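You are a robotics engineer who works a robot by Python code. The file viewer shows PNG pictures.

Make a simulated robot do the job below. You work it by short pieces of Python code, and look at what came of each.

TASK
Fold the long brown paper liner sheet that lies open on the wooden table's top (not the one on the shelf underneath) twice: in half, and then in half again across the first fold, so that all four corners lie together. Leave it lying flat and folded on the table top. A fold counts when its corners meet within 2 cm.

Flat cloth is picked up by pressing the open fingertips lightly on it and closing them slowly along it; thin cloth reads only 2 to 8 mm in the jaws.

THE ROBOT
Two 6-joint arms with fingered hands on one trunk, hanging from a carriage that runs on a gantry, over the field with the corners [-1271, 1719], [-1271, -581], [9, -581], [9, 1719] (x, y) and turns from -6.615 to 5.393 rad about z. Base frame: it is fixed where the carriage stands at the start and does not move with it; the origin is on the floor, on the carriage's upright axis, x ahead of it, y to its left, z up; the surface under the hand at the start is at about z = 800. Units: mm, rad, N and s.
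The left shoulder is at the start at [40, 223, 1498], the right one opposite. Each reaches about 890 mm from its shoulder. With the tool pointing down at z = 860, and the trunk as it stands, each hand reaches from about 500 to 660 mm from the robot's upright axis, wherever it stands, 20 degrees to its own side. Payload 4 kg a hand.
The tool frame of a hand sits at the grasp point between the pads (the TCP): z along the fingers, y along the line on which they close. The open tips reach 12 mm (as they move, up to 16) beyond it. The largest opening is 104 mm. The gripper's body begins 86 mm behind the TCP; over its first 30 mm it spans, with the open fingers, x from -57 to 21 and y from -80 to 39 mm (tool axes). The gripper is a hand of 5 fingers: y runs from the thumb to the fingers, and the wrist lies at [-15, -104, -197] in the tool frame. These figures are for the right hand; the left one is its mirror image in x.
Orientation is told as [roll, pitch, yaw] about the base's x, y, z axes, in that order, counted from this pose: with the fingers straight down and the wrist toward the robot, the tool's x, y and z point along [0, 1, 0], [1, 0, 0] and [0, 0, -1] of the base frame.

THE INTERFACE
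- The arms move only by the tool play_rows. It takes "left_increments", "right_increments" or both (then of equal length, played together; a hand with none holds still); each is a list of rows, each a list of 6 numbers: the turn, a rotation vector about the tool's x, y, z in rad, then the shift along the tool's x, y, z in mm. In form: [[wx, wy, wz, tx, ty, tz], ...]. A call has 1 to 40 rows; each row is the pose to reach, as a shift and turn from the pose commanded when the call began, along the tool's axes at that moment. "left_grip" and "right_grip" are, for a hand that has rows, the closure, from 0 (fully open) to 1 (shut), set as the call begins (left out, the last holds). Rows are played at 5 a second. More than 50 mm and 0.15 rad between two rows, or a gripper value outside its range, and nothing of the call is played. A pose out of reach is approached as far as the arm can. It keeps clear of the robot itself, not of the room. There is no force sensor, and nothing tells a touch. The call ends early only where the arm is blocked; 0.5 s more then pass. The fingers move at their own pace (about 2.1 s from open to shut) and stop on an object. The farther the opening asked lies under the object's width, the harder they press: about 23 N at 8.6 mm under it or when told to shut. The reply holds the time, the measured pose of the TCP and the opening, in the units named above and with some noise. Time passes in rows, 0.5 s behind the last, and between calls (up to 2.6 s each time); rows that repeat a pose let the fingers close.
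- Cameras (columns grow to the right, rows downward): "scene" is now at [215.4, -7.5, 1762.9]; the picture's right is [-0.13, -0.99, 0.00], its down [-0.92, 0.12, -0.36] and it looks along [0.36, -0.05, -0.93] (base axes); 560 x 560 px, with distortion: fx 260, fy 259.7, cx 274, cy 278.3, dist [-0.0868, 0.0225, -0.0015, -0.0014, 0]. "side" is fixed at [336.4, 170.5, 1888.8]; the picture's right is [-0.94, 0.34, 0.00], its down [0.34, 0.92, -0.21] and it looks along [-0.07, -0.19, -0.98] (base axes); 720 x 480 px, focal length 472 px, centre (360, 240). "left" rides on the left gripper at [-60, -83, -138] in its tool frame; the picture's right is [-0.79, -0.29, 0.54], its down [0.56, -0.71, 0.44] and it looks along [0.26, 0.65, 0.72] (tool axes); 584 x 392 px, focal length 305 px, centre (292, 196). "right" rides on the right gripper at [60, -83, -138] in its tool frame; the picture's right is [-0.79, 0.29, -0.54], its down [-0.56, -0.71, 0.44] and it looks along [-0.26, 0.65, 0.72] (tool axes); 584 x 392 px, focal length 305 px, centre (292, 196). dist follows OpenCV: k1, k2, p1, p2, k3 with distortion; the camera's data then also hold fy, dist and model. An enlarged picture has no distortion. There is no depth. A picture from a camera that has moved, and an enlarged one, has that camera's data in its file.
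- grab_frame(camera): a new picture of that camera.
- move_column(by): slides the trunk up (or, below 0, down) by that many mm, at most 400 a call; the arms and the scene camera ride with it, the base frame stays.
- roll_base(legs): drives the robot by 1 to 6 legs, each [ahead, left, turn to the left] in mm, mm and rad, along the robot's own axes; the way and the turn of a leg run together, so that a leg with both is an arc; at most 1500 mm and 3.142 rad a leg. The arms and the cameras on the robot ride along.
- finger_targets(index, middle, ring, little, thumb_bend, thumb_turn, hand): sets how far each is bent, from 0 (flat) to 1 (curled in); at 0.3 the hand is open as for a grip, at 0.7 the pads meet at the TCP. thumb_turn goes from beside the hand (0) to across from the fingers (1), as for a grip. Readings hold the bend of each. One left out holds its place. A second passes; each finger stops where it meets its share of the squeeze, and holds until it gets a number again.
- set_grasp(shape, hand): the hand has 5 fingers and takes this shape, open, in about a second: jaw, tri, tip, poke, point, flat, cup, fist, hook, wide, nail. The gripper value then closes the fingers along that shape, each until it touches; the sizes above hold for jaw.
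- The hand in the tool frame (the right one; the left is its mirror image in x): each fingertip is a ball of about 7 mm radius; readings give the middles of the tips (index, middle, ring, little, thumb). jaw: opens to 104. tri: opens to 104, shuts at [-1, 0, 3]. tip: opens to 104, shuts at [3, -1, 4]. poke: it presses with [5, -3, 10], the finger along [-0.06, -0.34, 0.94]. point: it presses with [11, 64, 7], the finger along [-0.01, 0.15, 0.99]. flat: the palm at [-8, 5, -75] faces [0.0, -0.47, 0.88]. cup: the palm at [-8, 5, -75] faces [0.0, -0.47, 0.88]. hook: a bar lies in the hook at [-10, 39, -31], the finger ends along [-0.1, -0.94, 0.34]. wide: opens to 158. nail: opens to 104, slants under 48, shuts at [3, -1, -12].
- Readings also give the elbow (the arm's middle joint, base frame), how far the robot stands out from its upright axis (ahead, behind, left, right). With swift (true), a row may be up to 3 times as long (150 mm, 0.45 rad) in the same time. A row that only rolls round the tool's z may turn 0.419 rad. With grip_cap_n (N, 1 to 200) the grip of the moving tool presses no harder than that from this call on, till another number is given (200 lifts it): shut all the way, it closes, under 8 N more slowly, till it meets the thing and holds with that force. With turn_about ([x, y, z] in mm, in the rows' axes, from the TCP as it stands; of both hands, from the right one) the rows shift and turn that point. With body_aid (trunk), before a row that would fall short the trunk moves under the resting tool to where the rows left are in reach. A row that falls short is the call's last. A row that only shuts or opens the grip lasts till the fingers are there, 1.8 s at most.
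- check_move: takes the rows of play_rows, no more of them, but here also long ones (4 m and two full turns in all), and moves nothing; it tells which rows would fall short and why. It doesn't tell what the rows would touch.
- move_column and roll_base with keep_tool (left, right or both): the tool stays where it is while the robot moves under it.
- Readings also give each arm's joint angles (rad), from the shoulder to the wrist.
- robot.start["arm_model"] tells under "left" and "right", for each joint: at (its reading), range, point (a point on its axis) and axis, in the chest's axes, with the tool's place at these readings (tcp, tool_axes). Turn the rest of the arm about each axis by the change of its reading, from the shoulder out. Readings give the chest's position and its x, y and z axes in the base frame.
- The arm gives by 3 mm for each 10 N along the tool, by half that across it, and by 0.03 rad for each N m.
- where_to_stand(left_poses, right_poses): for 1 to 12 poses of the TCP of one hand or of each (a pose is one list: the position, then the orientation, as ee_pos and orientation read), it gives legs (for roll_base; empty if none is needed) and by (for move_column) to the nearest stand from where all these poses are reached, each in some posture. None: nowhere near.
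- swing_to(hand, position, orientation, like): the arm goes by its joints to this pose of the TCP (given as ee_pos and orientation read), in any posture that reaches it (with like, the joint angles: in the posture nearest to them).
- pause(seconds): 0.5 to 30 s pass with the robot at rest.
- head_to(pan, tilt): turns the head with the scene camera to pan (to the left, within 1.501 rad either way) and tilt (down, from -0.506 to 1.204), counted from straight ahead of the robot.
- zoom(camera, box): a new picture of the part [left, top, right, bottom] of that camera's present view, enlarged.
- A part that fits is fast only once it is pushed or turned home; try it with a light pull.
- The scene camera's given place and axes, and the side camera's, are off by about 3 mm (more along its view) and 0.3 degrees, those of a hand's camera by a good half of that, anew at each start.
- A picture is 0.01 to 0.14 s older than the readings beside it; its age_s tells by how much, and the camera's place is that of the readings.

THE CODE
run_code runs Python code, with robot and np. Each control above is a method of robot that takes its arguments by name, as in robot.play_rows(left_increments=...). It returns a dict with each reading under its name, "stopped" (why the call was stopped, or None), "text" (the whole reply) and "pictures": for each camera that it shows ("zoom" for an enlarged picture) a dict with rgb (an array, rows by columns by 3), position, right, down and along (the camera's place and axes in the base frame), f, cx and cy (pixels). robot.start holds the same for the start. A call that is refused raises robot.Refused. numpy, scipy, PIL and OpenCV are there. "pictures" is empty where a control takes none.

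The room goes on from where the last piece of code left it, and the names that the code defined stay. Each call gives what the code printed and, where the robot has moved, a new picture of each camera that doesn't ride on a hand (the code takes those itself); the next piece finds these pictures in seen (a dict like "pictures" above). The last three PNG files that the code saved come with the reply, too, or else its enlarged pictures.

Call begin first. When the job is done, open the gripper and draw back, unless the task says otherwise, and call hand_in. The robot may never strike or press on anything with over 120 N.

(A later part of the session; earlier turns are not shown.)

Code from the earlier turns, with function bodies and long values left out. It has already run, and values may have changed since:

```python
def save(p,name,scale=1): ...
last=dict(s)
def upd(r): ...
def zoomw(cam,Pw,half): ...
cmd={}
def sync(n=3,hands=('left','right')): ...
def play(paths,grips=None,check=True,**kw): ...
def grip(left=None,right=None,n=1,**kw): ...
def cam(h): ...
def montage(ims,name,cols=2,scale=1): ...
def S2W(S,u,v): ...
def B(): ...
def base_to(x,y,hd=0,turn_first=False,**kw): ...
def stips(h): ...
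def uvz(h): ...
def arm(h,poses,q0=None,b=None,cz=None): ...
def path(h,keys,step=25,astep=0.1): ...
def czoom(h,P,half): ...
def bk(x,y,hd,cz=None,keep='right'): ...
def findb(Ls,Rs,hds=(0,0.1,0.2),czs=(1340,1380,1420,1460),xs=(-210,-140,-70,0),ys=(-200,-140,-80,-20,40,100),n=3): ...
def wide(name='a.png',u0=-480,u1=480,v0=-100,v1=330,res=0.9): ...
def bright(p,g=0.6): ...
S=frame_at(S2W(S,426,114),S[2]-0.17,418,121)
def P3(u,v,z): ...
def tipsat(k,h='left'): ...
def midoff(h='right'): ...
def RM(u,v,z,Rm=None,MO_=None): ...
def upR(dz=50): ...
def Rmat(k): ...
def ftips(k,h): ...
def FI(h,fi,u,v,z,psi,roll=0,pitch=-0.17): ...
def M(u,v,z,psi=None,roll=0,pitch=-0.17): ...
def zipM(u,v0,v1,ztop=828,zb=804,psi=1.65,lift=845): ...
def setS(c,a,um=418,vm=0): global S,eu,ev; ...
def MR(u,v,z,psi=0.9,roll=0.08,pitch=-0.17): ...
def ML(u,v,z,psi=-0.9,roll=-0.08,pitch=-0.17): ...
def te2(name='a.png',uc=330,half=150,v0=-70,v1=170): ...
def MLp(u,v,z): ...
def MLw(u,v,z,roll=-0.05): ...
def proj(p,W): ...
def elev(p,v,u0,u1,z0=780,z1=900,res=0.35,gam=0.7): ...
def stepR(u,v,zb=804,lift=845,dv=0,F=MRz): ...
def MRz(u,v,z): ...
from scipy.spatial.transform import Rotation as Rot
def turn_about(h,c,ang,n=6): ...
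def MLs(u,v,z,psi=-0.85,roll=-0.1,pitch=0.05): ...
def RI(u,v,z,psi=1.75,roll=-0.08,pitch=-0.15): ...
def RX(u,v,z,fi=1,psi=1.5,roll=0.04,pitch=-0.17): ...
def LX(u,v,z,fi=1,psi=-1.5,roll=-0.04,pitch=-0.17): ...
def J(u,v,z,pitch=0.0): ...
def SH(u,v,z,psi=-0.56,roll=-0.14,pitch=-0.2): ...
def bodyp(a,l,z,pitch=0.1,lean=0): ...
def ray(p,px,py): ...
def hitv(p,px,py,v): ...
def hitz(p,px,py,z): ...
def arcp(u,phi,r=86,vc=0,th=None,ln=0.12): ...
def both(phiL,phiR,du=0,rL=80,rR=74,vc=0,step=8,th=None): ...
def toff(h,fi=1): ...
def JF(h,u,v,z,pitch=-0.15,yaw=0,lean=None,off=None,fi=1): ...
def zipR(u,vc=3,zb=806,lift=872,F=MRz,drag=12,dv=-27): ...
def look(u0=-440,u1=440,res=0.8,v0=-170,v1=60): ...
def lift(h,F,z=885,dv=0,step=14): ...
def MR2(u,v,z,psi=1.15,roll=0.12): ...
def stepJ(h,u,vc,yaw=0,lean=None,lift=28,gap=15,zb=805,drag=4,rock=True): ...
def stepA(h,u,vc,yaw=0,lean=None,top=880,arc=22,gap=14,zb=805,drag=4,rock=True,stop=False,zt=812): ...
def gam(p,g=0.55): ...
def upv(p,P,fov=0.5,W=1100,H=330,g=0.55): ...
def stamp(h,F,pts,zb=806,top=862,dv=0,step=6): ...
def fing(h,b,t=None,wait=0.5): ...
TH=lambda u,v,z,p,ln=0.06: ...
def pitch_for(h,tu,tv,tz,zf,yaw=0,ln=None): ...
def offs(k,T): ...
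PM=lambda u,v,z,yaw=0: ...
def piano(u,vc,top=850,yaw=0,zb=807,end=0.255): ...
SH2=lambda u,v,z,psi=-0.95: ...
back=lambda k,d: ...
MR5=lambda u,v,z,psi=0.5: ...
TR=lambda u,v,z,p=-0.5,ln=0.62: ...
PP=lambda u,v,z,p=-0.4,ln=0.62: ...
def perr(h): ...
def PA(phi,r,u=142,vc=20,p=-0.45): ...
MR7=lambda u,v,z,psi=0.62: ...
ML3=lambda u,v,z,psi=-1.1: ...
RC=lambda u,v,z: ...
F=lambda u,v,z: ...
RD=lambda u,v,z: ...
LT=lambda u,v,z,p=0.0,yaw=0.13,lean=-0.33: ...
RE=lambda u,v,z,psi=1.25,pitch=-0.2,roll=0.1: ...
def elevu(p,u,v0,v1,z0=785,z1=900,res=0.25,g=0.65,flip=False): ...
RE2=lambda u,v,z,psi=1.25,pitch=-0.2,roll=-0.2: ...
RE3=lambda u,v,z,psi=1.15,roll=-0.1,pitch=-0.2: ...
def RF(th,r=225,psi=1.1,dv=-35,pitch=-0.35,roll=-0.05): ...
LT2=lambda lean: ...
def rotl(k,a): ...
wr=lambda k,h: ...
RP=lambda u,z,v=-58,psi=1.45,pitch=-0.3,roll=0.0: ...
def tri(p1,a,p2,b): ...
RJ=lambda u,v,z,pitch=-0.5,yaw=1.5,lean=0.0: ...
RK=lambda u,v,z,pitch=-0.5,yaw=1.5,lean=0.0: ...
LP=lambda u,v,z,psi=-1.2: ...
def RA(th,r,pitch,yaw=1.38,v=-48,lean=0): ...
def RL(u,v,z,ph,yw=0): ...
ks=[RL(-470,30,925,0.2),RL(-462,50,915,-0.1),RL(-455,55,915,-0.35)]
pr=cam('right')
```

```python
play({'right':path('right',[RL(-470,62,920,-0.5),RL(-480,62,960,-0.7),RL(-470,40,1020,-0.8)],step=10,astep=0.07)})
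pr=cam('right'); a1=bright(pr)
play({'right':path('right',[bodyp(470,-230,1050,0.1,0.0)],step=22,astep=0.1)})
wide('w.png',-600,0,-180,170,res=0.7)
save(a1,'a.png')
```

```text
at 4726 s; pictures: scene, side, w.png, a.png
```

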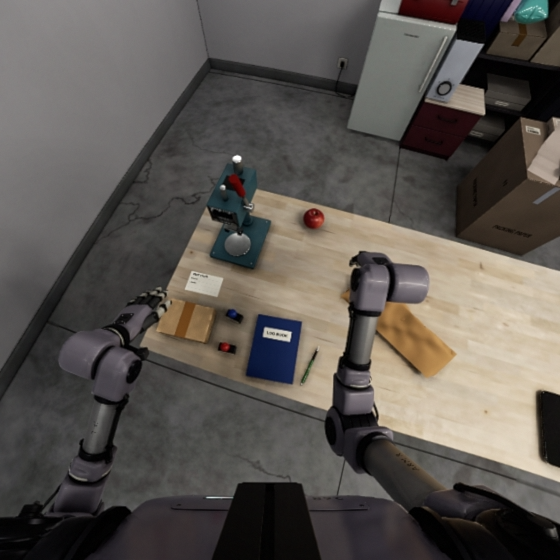

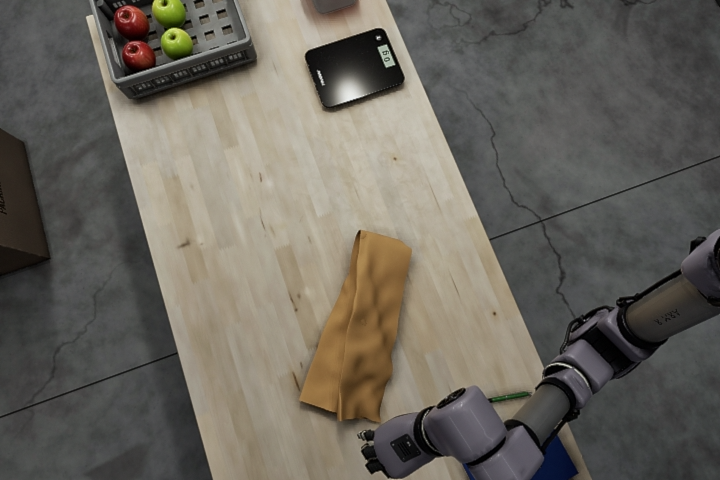

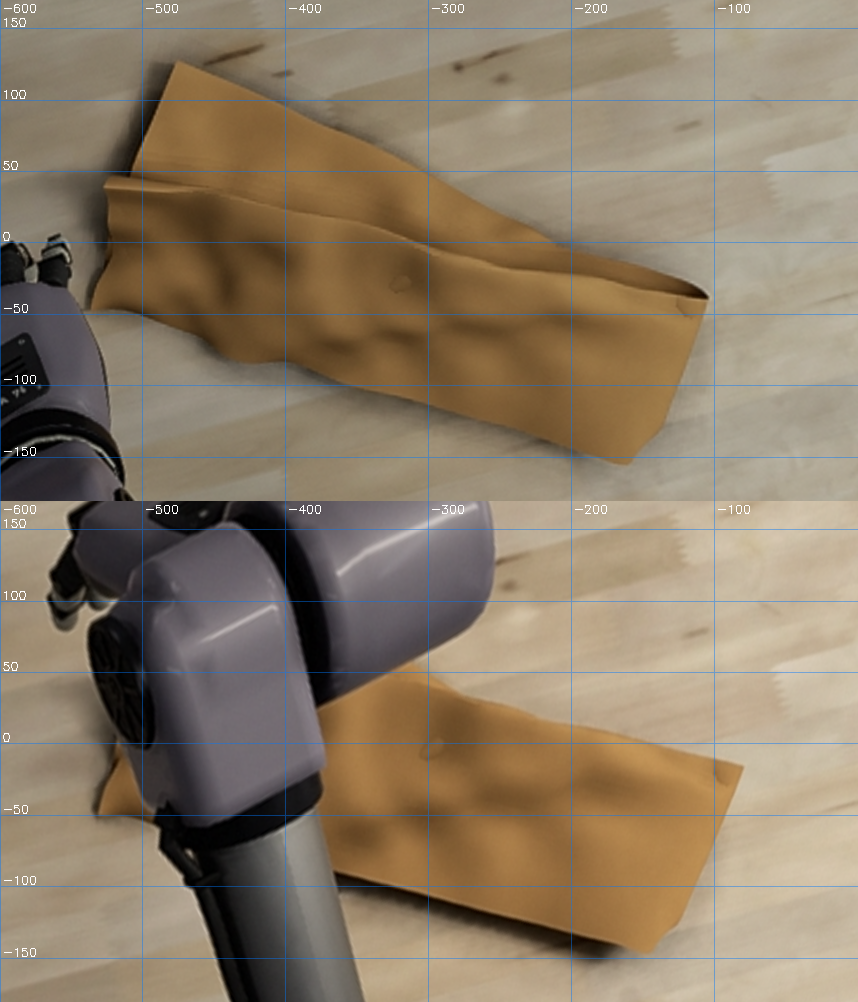

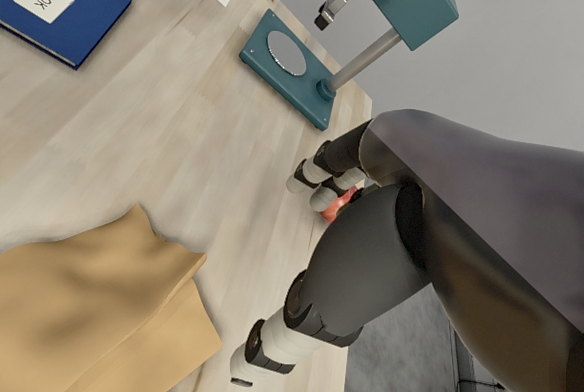

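```python
a=np.arctan2(-35-126,-104+476); print(a)
setS(S2W(S,-104,-35),S[2]+a,0,0); print(S)
r=robot.set_grasp(shape='flat',hand='right'); upd(r); sync()
play({'right':[cmd['right']]*3},{'right':0.4},check=False,grip_cap_n=200)
base_to(-190,330,-0.3); print(B(),last['stopped'])
r=robot.move_column(by=1400-last['chest position'][2]); upd(r); sync()
print(uvz('left'),uvz('right'))
wide('w.png',-500,80,-240,70,res=0.62)
```

```text
-0.4084551012975582
[252.434 -70.657  -0.673]
[-182.9, 331.1, -0.306] None
[-448.  -388.7  982. ] [   4.7  -77.  1009.6]
at 4741 s; pictures: scene, side, w.png
```

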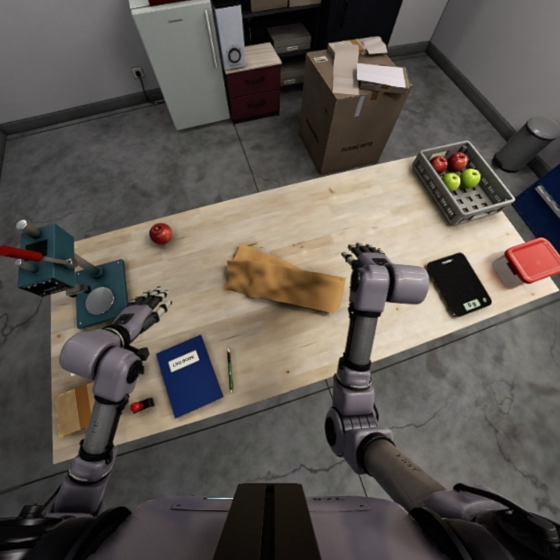

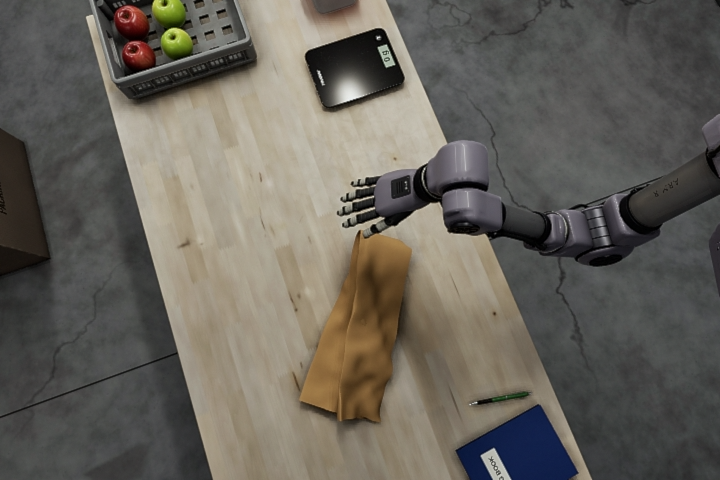

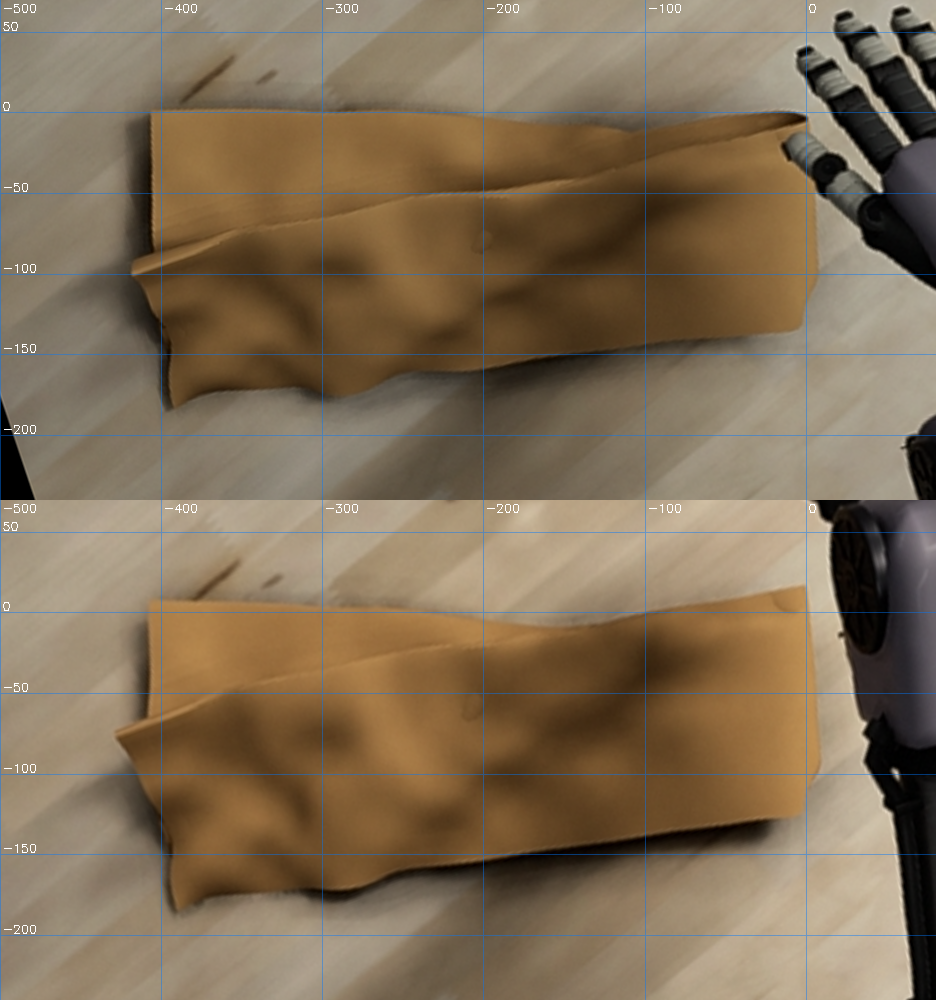

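```python
S_old=S.copy()
LF=lambda u,v,z,psi=-0.25,pitch=-0.1: FI('left',1,u,v,z,psi,-0.08,pitch)
k0=LF(-310,-14,808)
print(ftips(k0,'left').round(0))
def moveS(k,S0,S1):
    Rz=Rot.from_euler('z',S1[2]-S0[2]).as_matrix(); return (np.r_[S1[:2],0]+Rz@(k[0]-np.r_[S0[:2],0]),Rz@k[1])
S1=np.array([400.,-200.,0.0])
k1=moveS(k0,S,S1)
b=findb([LF(-310,-14,920),k0,k1],[],hds=(-0.3,-0.15,0),czs=(1400,),xs=(-240,-190,-140),ys=(-50,0,50,100,150,200),n=4)
```

```text
[[-289.  -31.  813.]
 [-310.  -14.  808.]
 [-336.  -17.  810.]
 [-366.  -35.  817.]
 [-277.  -77.  833.]]
(0.1, -0.3, 1400, -190, 0, [0.0, 0.25, 0.39, -0.01, 1.16, 1057.66, -0.62], [])
(0.1, -0.3, 1400, -140, -50, [0.0, 0.25, 0.49, 0.09, 1.28, 1072.01, -0.56], [])
(0.1, -0.15, 1400, -140, -50, [0.0, 0.27, 0.38, -0.02, 1.17, 1060.69, -0.66], [])
(0.07, -0.3, 1400, -190, -50, [0.0, 0.22, 0.52, 0.12, 1.04, 1062.25, -0.6], [])
at 4741 s; pictures: none, as the robot has not moved
```

```python
base_to(-170,-10,-0.2); print(B(),last['stopped'])
play({'left':path('left',[LF(-310,-14,960),LF(-310,-14,900)],step=22)})
play({'left':path('left',[LF(-310,-14,830),k0],step=8)})
wide('w0.png',-500,80,-240,70,res=0.9)
S0=S.copy()
ks=[moveS(k0,S0,S0+(S1-S0)*t) for t in np.linspace(0,1,9)[1:]]
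play({'left':path('left',ks,step=9,astep=0.04)})
setS(S1[:2],S1[2],0,0)
lift('left',LF,z=900)
play({'left':path('left',[FI('left',1,-500,-110,900,-1.0,-0.1,-0.2)],step=20)})
wide('w.png',-500,80,-240,70,res=0.62)
pl=cam('left'); save(bright(pl),'a.png')
```

```text
[-174.5, -7.7, -0.213] None
at 4763 s; pictures: scene, side, w0.png, w.png, a.png
```

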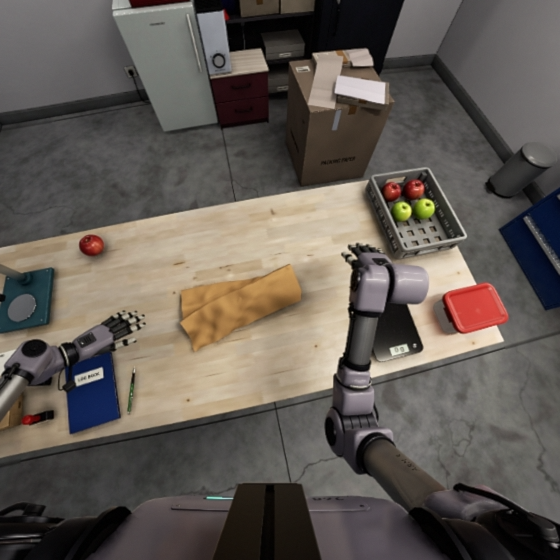

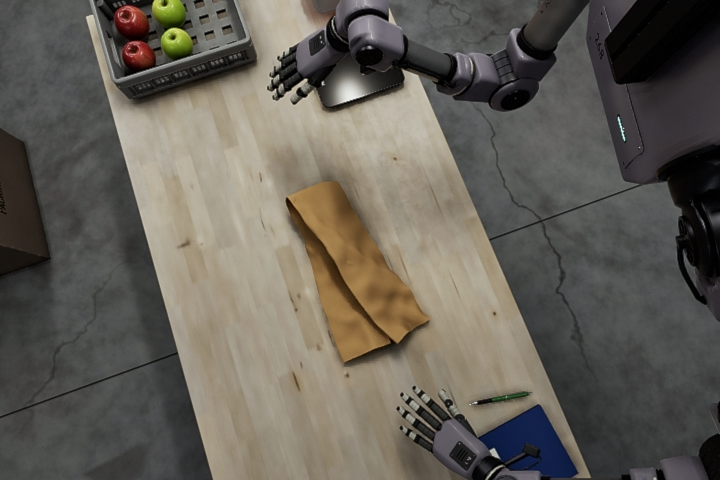

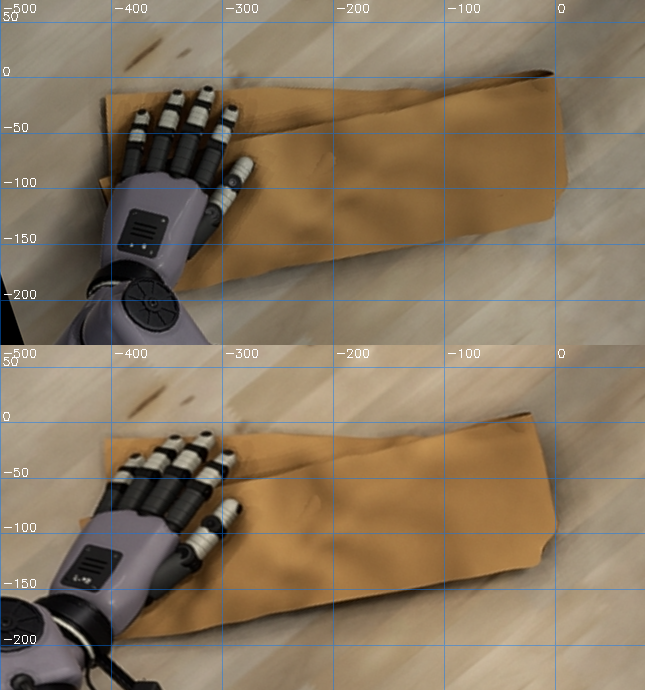

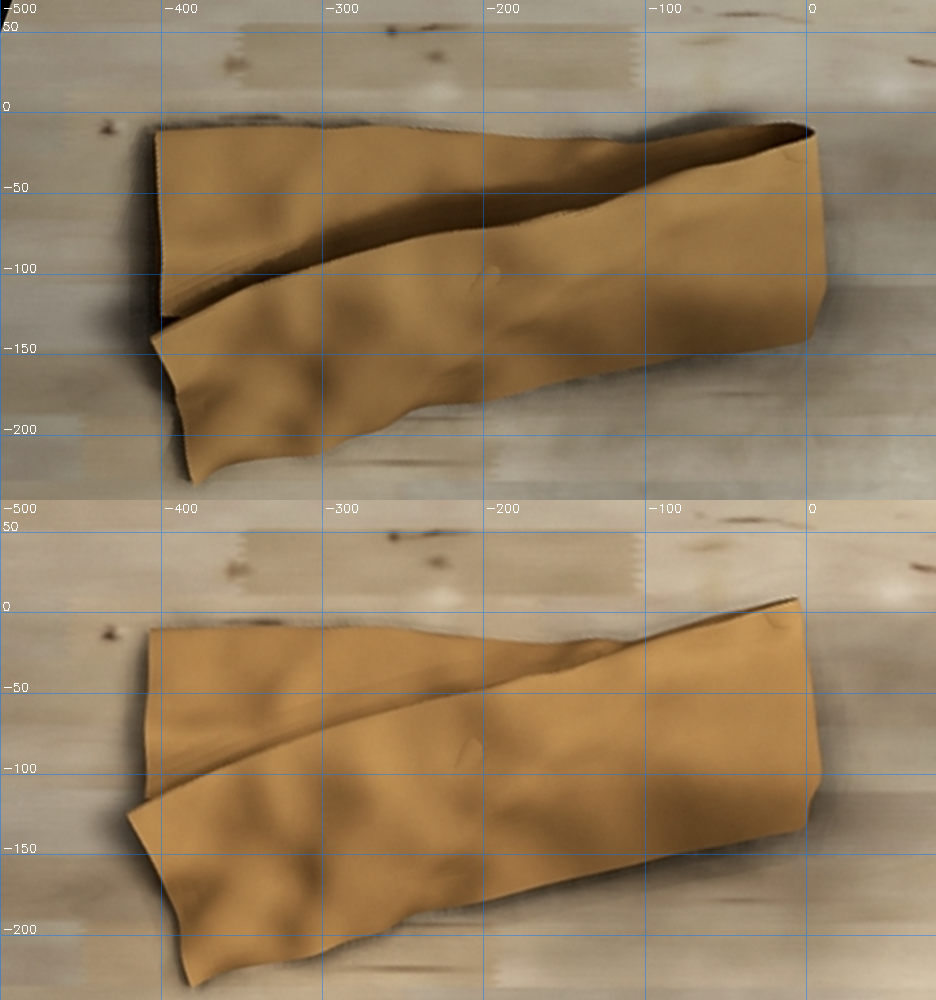

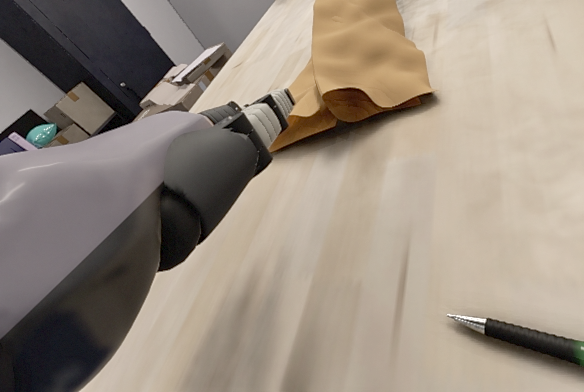

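```python
LV=lambda u,v,z,psi=-1.2,roll=-0.1: FI('left',1,u,v,z,psi,roll,-0.2)
k=LV(-470,-20,850); print(arm('left',[k]).round(2), (k[0]+k[1]@np.array([-60,-83,-138])).round(0))
play({'left':path('left',[LV(-470,-20,900),k],step=15)})
pl=cam('left'); pz=czoom('left',np.r_[S2W(S,-400,-130),830],170)
montage([bright(pl),elevu(pz,-398,-250,10,res=0.25)[:,::1]],'a.png',cols=1)
```

```text
[[ 0.    0.15  0.68  0.28  0.65  0.    0.82  1.54 -1.33 -1.65]] [247. 442. 934.]
at 4766 s; pictures: scene, side, a.png
```

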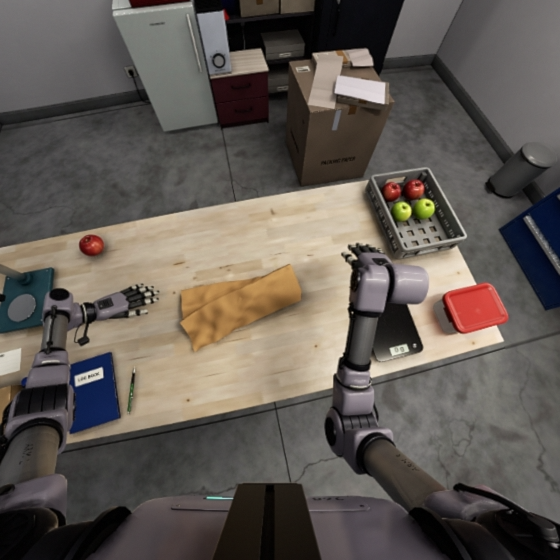

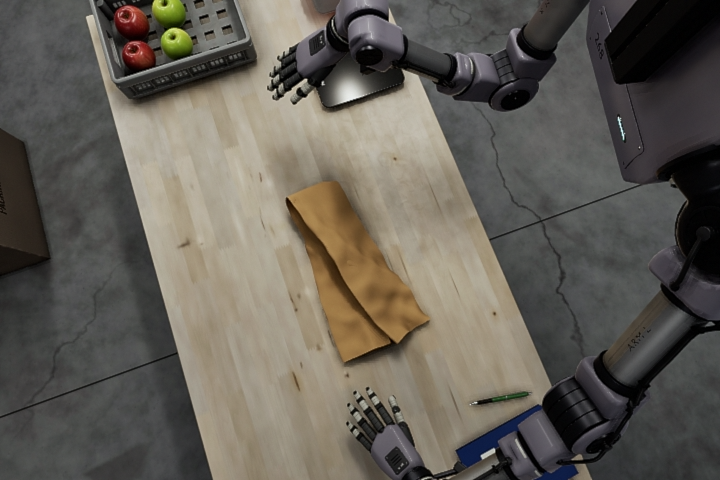

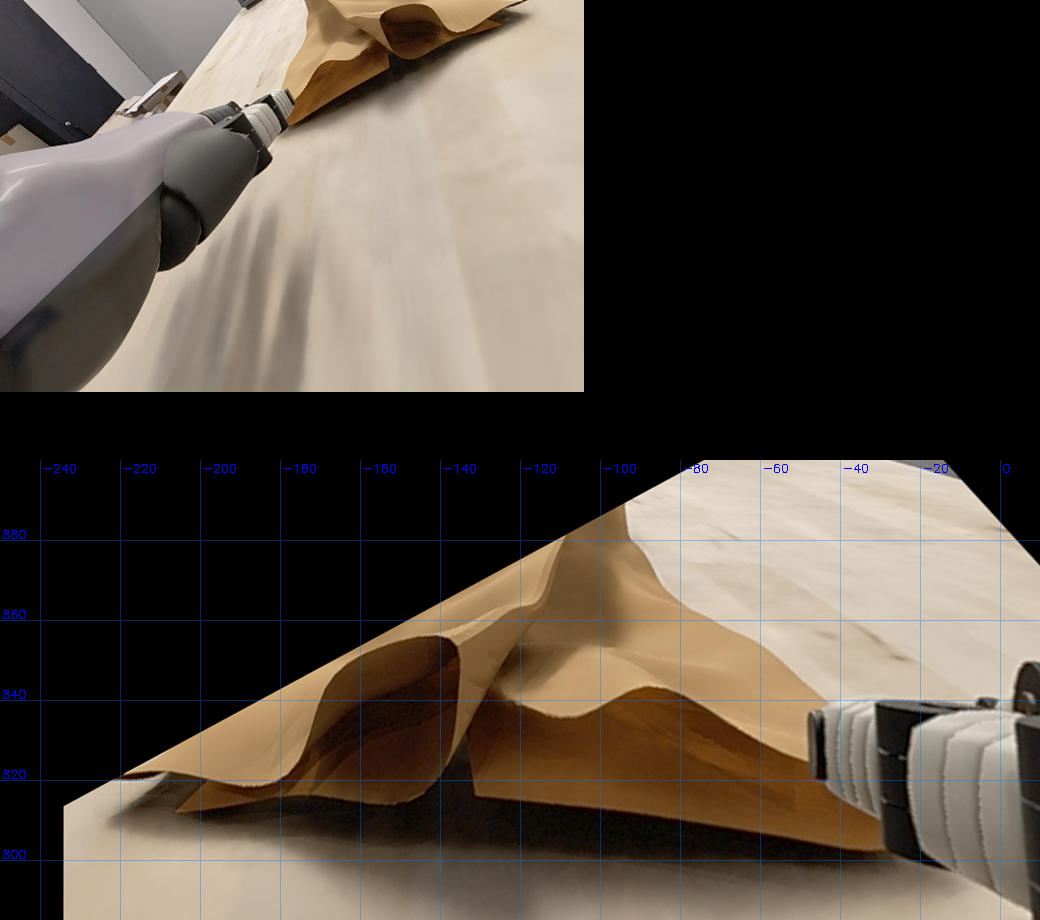

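```python
LV=lambda u,v,z,psi=-1.4,roll=0.05: FI('left',0,u,v,z,psi,roll,-0.2)
print(ftips(LV(-380,-24,807),'left').round(0))
RFn=lambda u,v,z,psi=0.35,pitch=-0.1,roll=0.05: FI('right',1,u,v,z,psi,roll,pitch)
print(ftips(RFn(-290,-230,808),'right').round(0))
Ls=[LV(-380,-24,807),LV(-380,-24,880)]
Rs=[RFn(-290,-235,808),RFn(-300,-135,808),RFn(-10,-110,806,1.0),RFn(-10,-30,806,1.0)]
b=findb(Ls,Rs,hds=(-0.3,-0.15,0),czs=(1360,1400,1440),xs=(-240,-190,-140,-90),ys=(100,150,200,250,300),n=5)
```

```text
[[-380.  -24.  807.]
 [-373.    2.  806.]
 [-387.   24.  810.]
 [-416.   43.  818.]
 [-418.  -57.  820.]]
[[-309. -249.  812.]
 [-290. -230.  808.]
 [-264. -231.  810.]
 [-232. -245.  818.]
 [-317. -296.  832.]]
(-0.15, 0, 1360, -90, 250, [0.0, 0.37, 0.13, -0.27, 1.25, 1039.26, -1.3], [0.0, 0.14, 0.22, -0.17, 0.8, 1073.19, -0.6])
at 4766 s; pictures: none, as the robot has not moved
```

```python
LV=lambda u,v,z,psi=-1.3,roll=0.0: FI('left',0,u,v,z,psi,roll,-0.2)
RFn=lambda u,v,z,psi=0.5,pitch=-0.12,roll=0.08: FI('right',1,u,v,z,psi,roll,pitch)
print(ftips(LV(-382,-26,808),'left').round(0))
Ls=[LV(-382,-26,808),LV(-382,-26,880)]
Rs=[RFn(-280,-225,808),RFn(-290,-135,808),RFn(-290,-110,850)]
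print(wr(Ls[0],'left'),wr(Rs[0],'right'),wr(Rs[1],'right'))
b=findb(Ls,Rs,hds=(-0.5,-0.35,-0.2,-0.05),czs=(1360,1400),xs=(-260,-210,-160,-110),ys=(200,250,300,350,400,450),n=5)
```

```text
[[-382.  -26.  808.]
 [-378.    1.  806.]
 [-394.   21.  809.]
 [-425.   38.  815.]
 [-417.  -62.  822.]]
[-612.  -59.  937.] [-155. -419.  957.] [-165. -329.  957.]
(0.07, -0.5, 1400, -160, 400, [0.0, 0.3, 0.35, -0.05, 1.15, 1064.84, -0.86], [0.0, 0.38, 0.37, -0.03, 1.34, 1056.71, -1.16])
(0.07, -0.35, 1360, -210, 350, [0.0, 0.28, 0.35, -0.05, 1.04, 1044.94, -1.01], [0.0, 0.4, 0.36, -0.05, 1.55, 1015.11, -1.15])
(0.06, -0.5, 1360, -160, 400, [0.0, 0.37, 0.34, -0.06, 1.34, 1024.13, -0.97], [0.0, 0.41, 0.37, -0.03, 1.51, 1016.53, -1.24])
(0.05, -0.5, 1400, -210, 400, [0.0, 0.22, 0.41, 0.01, 0.9, 1079.39, -0.83], [0.0, 0.33, 0.33, -0.07, 1.15, 1057.9, -1.11])
(0.04, -0.5, 1360, -210, 400, [0.0, 0.31, 0.41, 0.0, 1.13, 1036.97, -0.94], [0.0, 0.39, 0.32, -0.08, 1.33, 1016.94, -1.22])
at 4766 s; pictures: none, as the robot has not moved
```

```python
play({'left':path('left',[LV(-420,-30,910)],step=20)})
bk(-190,330,-0.3,1380,keep='left')
play({'left':path('left',[LV(-384,-24,860),LV(-384,-26,825),LV(-384,-27,807)],step=10)})
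play({'right':path('right',[RFn(-250,-230,940),RFn(-275,-232,870)],step=22)})
play({'right':path('right',[RFn(-275,-232,809)],step=10)})
print(stips('left'),stips('right'))
wide('w.png',-500,80,-280,70,res=0.7)
pl=cam('left'); pr=cam('right'); montage([bright(pl),bright(pr)],'a.png',cols=2)
```

```text
col None 1381.7 [-512.4  -41.2  867.7] [-175.  -212.9  988.6]
[-190.7, 327.4, -0.291] None [-175.  -212.9  988.6] [-512.4  -41.2  867.7]
[[-385.0, -26.0, 809.0], [-381.0, 1.0, 806.0], [-398.0, 23.0, 810.0], [-428.0, 39.0, 817.0], [-419.0, -64.0, 823.0]] [[-290.0, -254.0, 815.0], [-274.0, -233.0, 808.0], [-247.0, -230.0, 809.0], [-215.0, -238.0, 818.0], [-291.0, -302.0, 834.0]]
at 4788 s; pictures: scene, side, w.png, a.png
```

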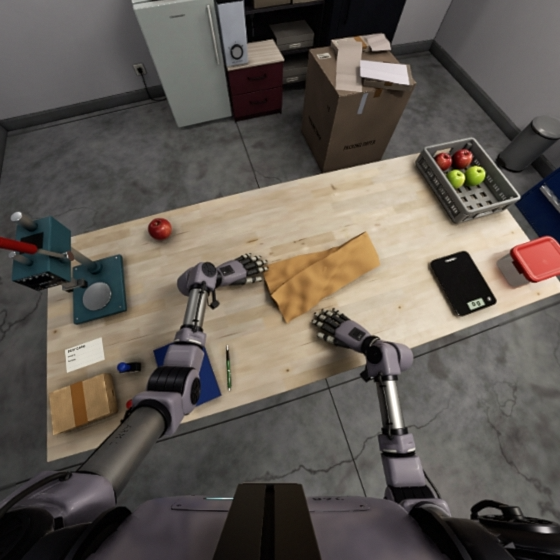

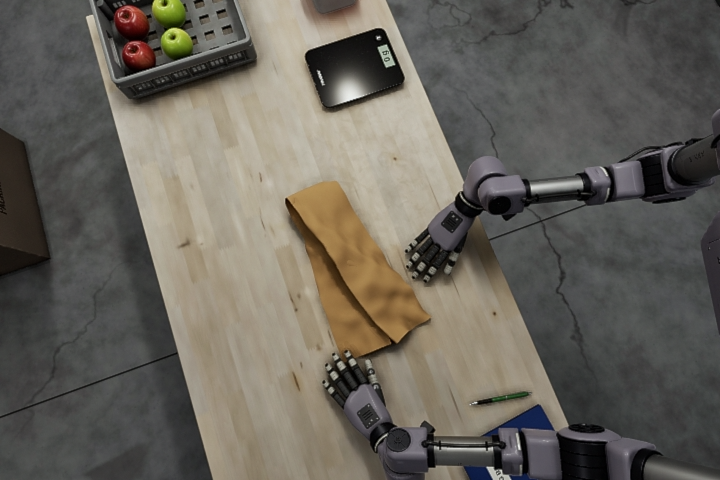

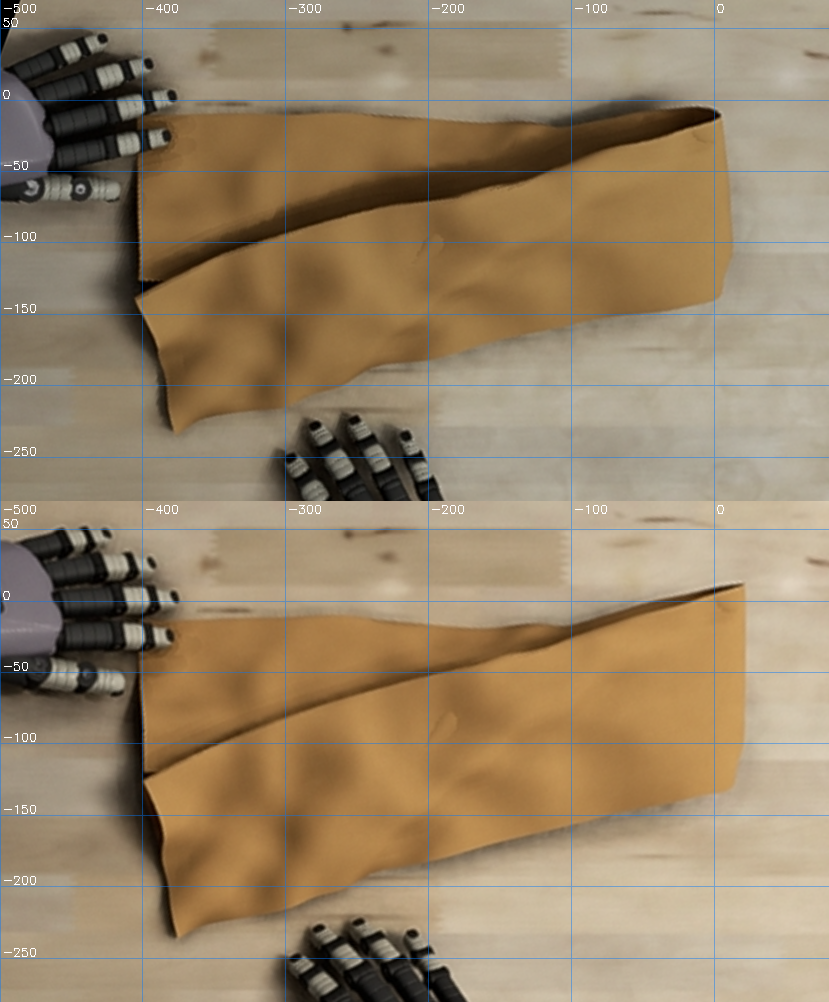

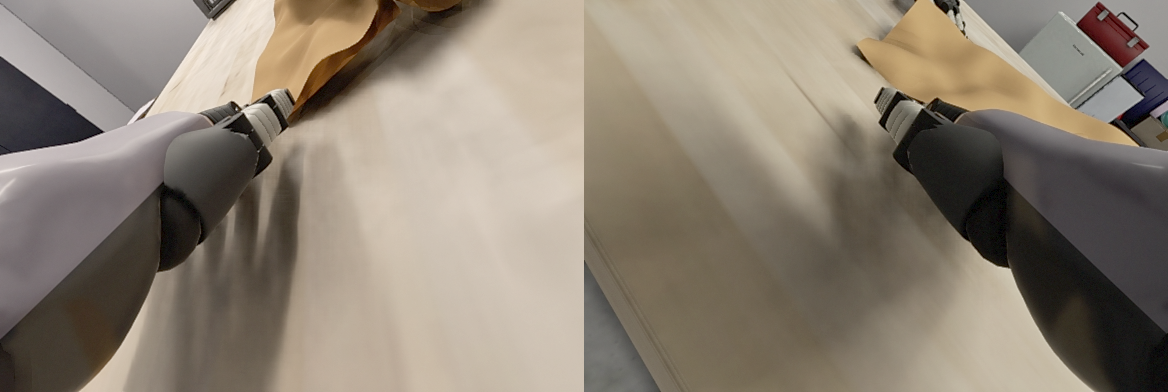

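```python
play({'right':path('right',[RFn(-325,-236,810),RFn(-330,-180,809)],step=6)})
wide('w0.png',-500,80,-280,70,res=1.0)
a1=bright(cam('left')); a2=bright(cam('right'))
montage([a1,a2],'a.png',cols=2)
```

```text
at 4793 s; pictures: scene, side, w0.png, a.png
```

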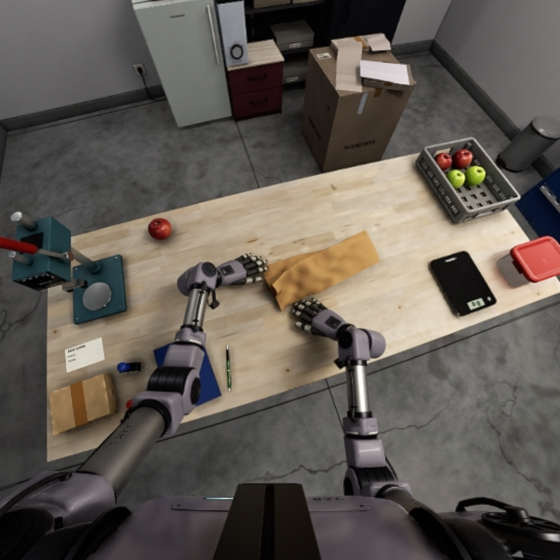

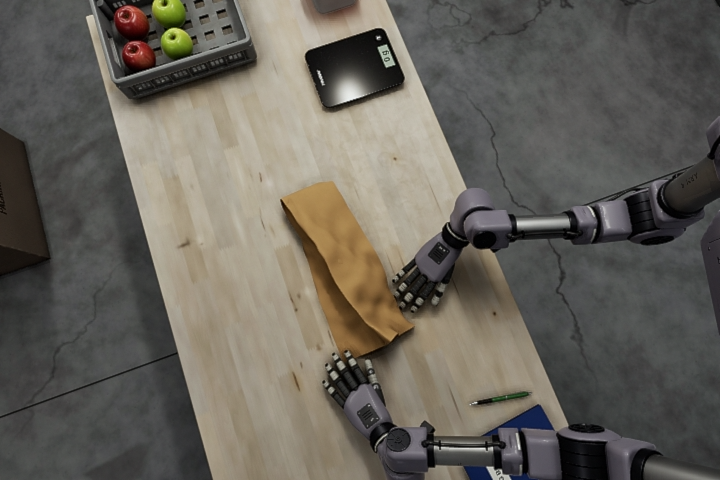

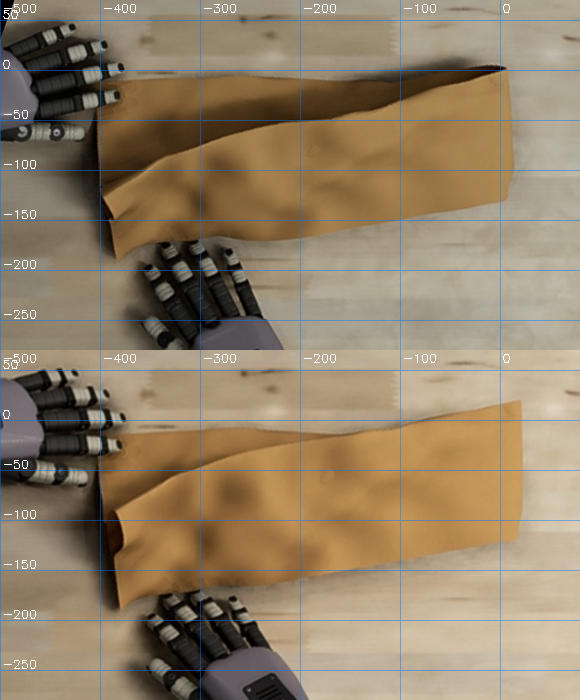

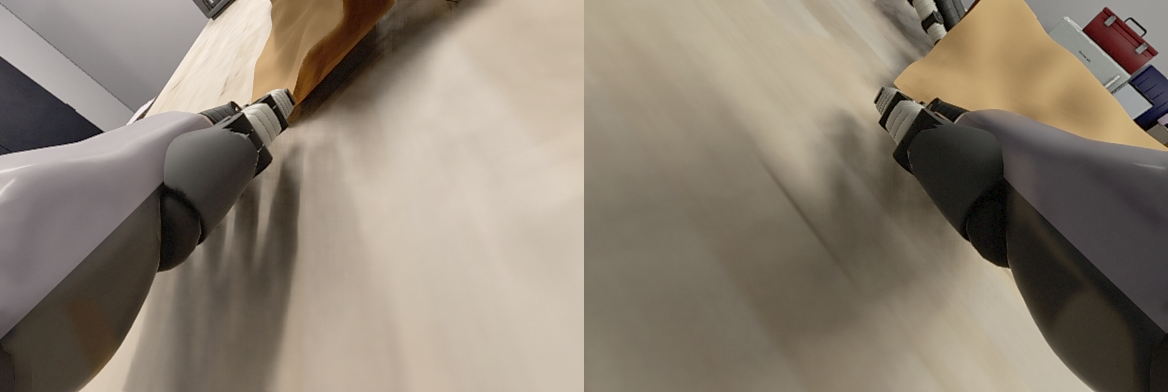

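```python
z1=zoomw('scene',np.r_[S2W(S,-360,-110),840],38); z2=zoomw('side',np.r_[S2W(S,-360,-110),840],55)
montage([bright(z1),bright(z2)],'b.png',cols=2)
pl=cam('left'); save(upv(pl,np.r_[S2W(S,-400,-100),830],0.4,900,500),'a.png')
```

```text
at 4793 s; pictures: b.png, a.png
```

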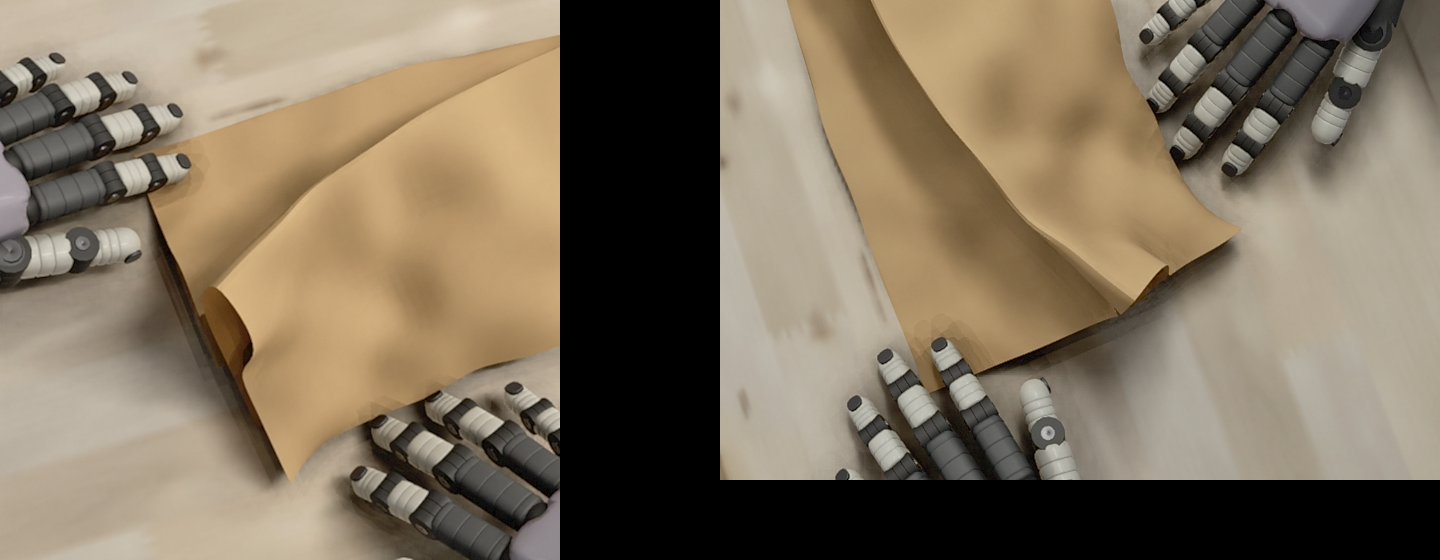

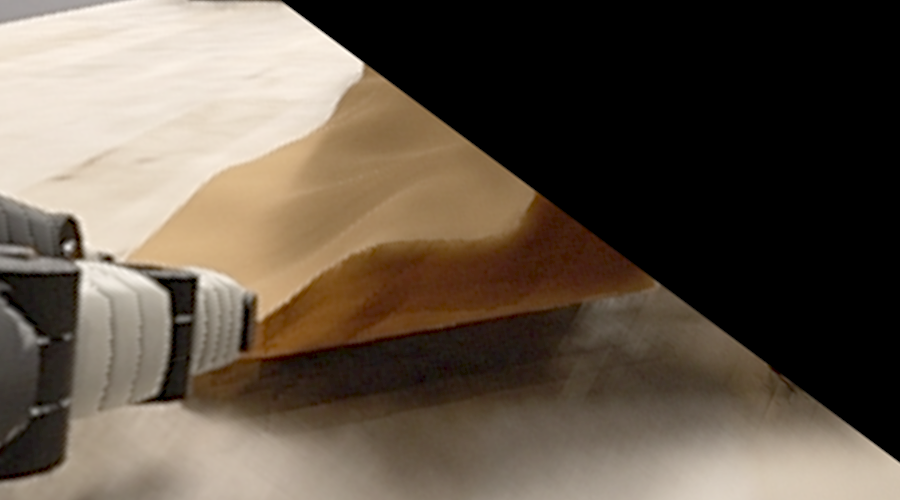

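```python
play({'right':path('right',[RFn(-330,-186,812),RFn(-335,-190,850),RFn(-340,-150,905)],step=12)})
wide('w0.png',-500,80,-280,70,res=1.0)
```

```text
at 4796 s; pictures: scene, side, w0.png
```

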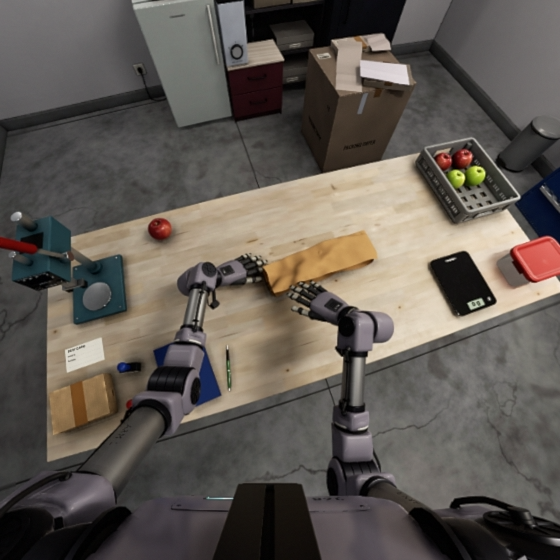

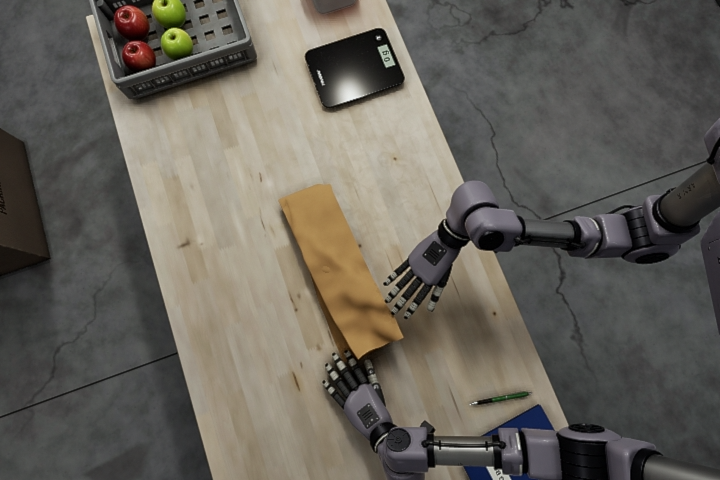

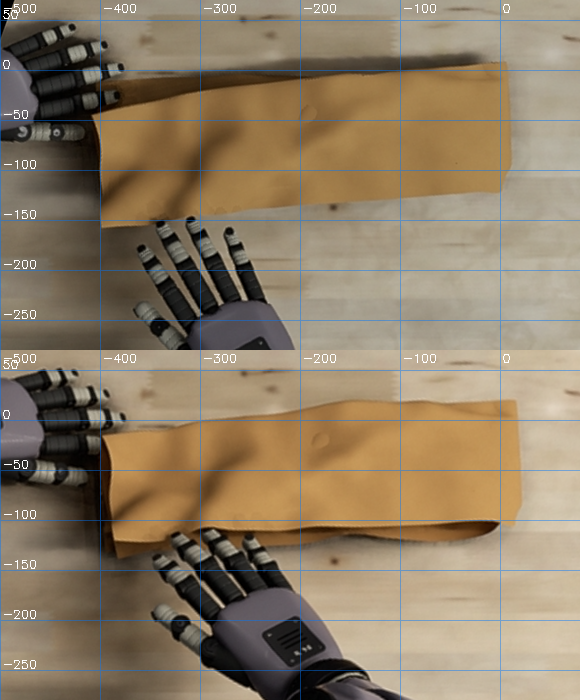

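```python
play({'right':path('right',[RFn(-340,-122,898),RFn(-340,-122,870)],step=6)})
wide('w0.png',-500,80,-220,70,res=0.8)
a1=bright(cam('left')); a2=bright(cam('right'))
montage([a1,a2],'a.png',cols=2)
```

```text
at 4798 s; pictures: scene, side, w0.png, a.png
```

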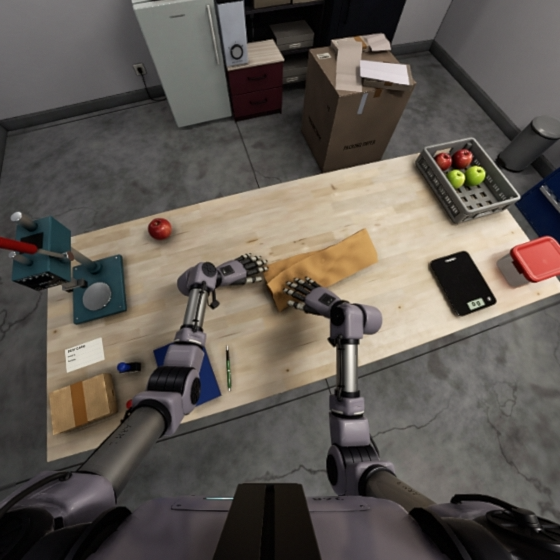

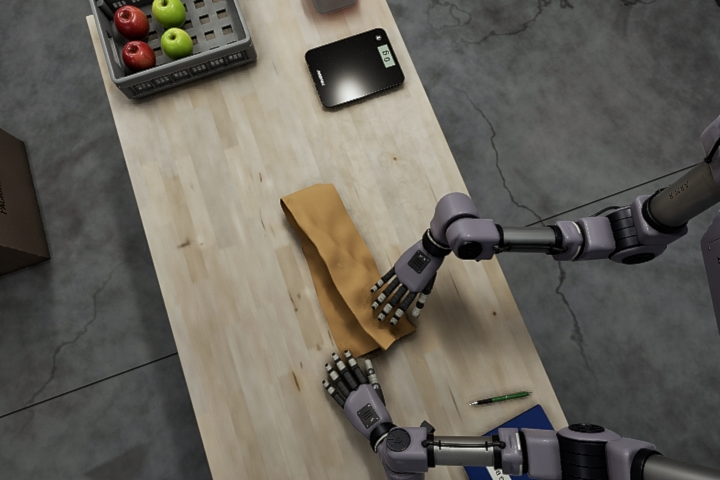

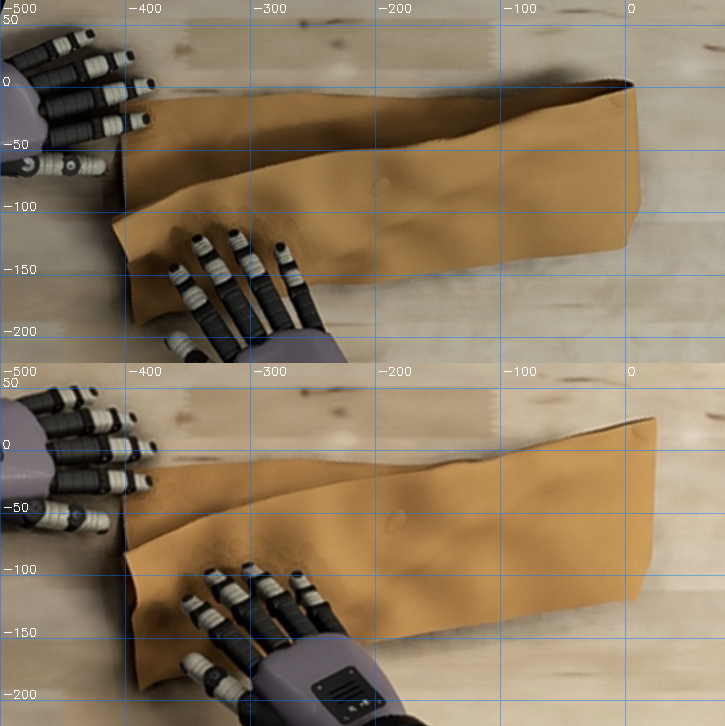

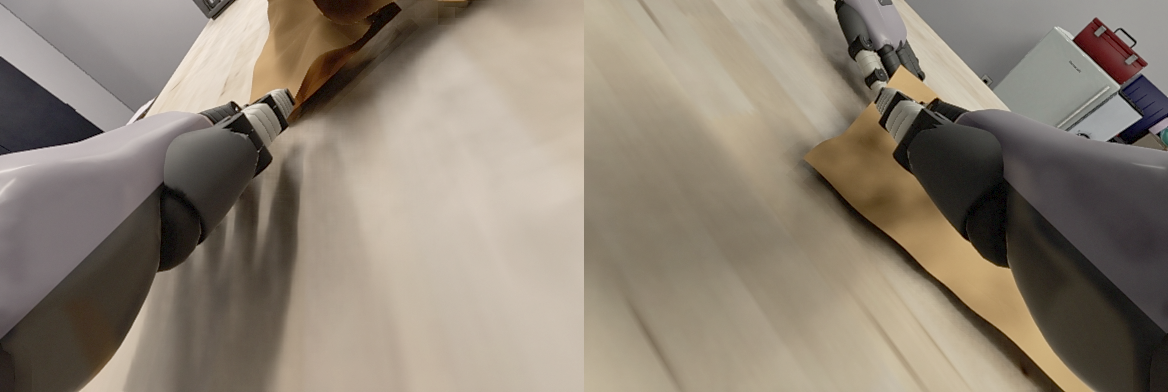

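```python
play({'right':path('right',[RFn(-340,-112,858),RFn(-342,-90,850),RFn(-343,-68,843)],step=5)})
wide('w0.png',-500,80,-220,70,res=0.8)
a1=bright(cam('left')); a2=bright(cam('right'))
montage([a1,a2],'a.png',cols=2)
```

```text
at 4802 s; pictures: scene, side, w0.png, a.png
```

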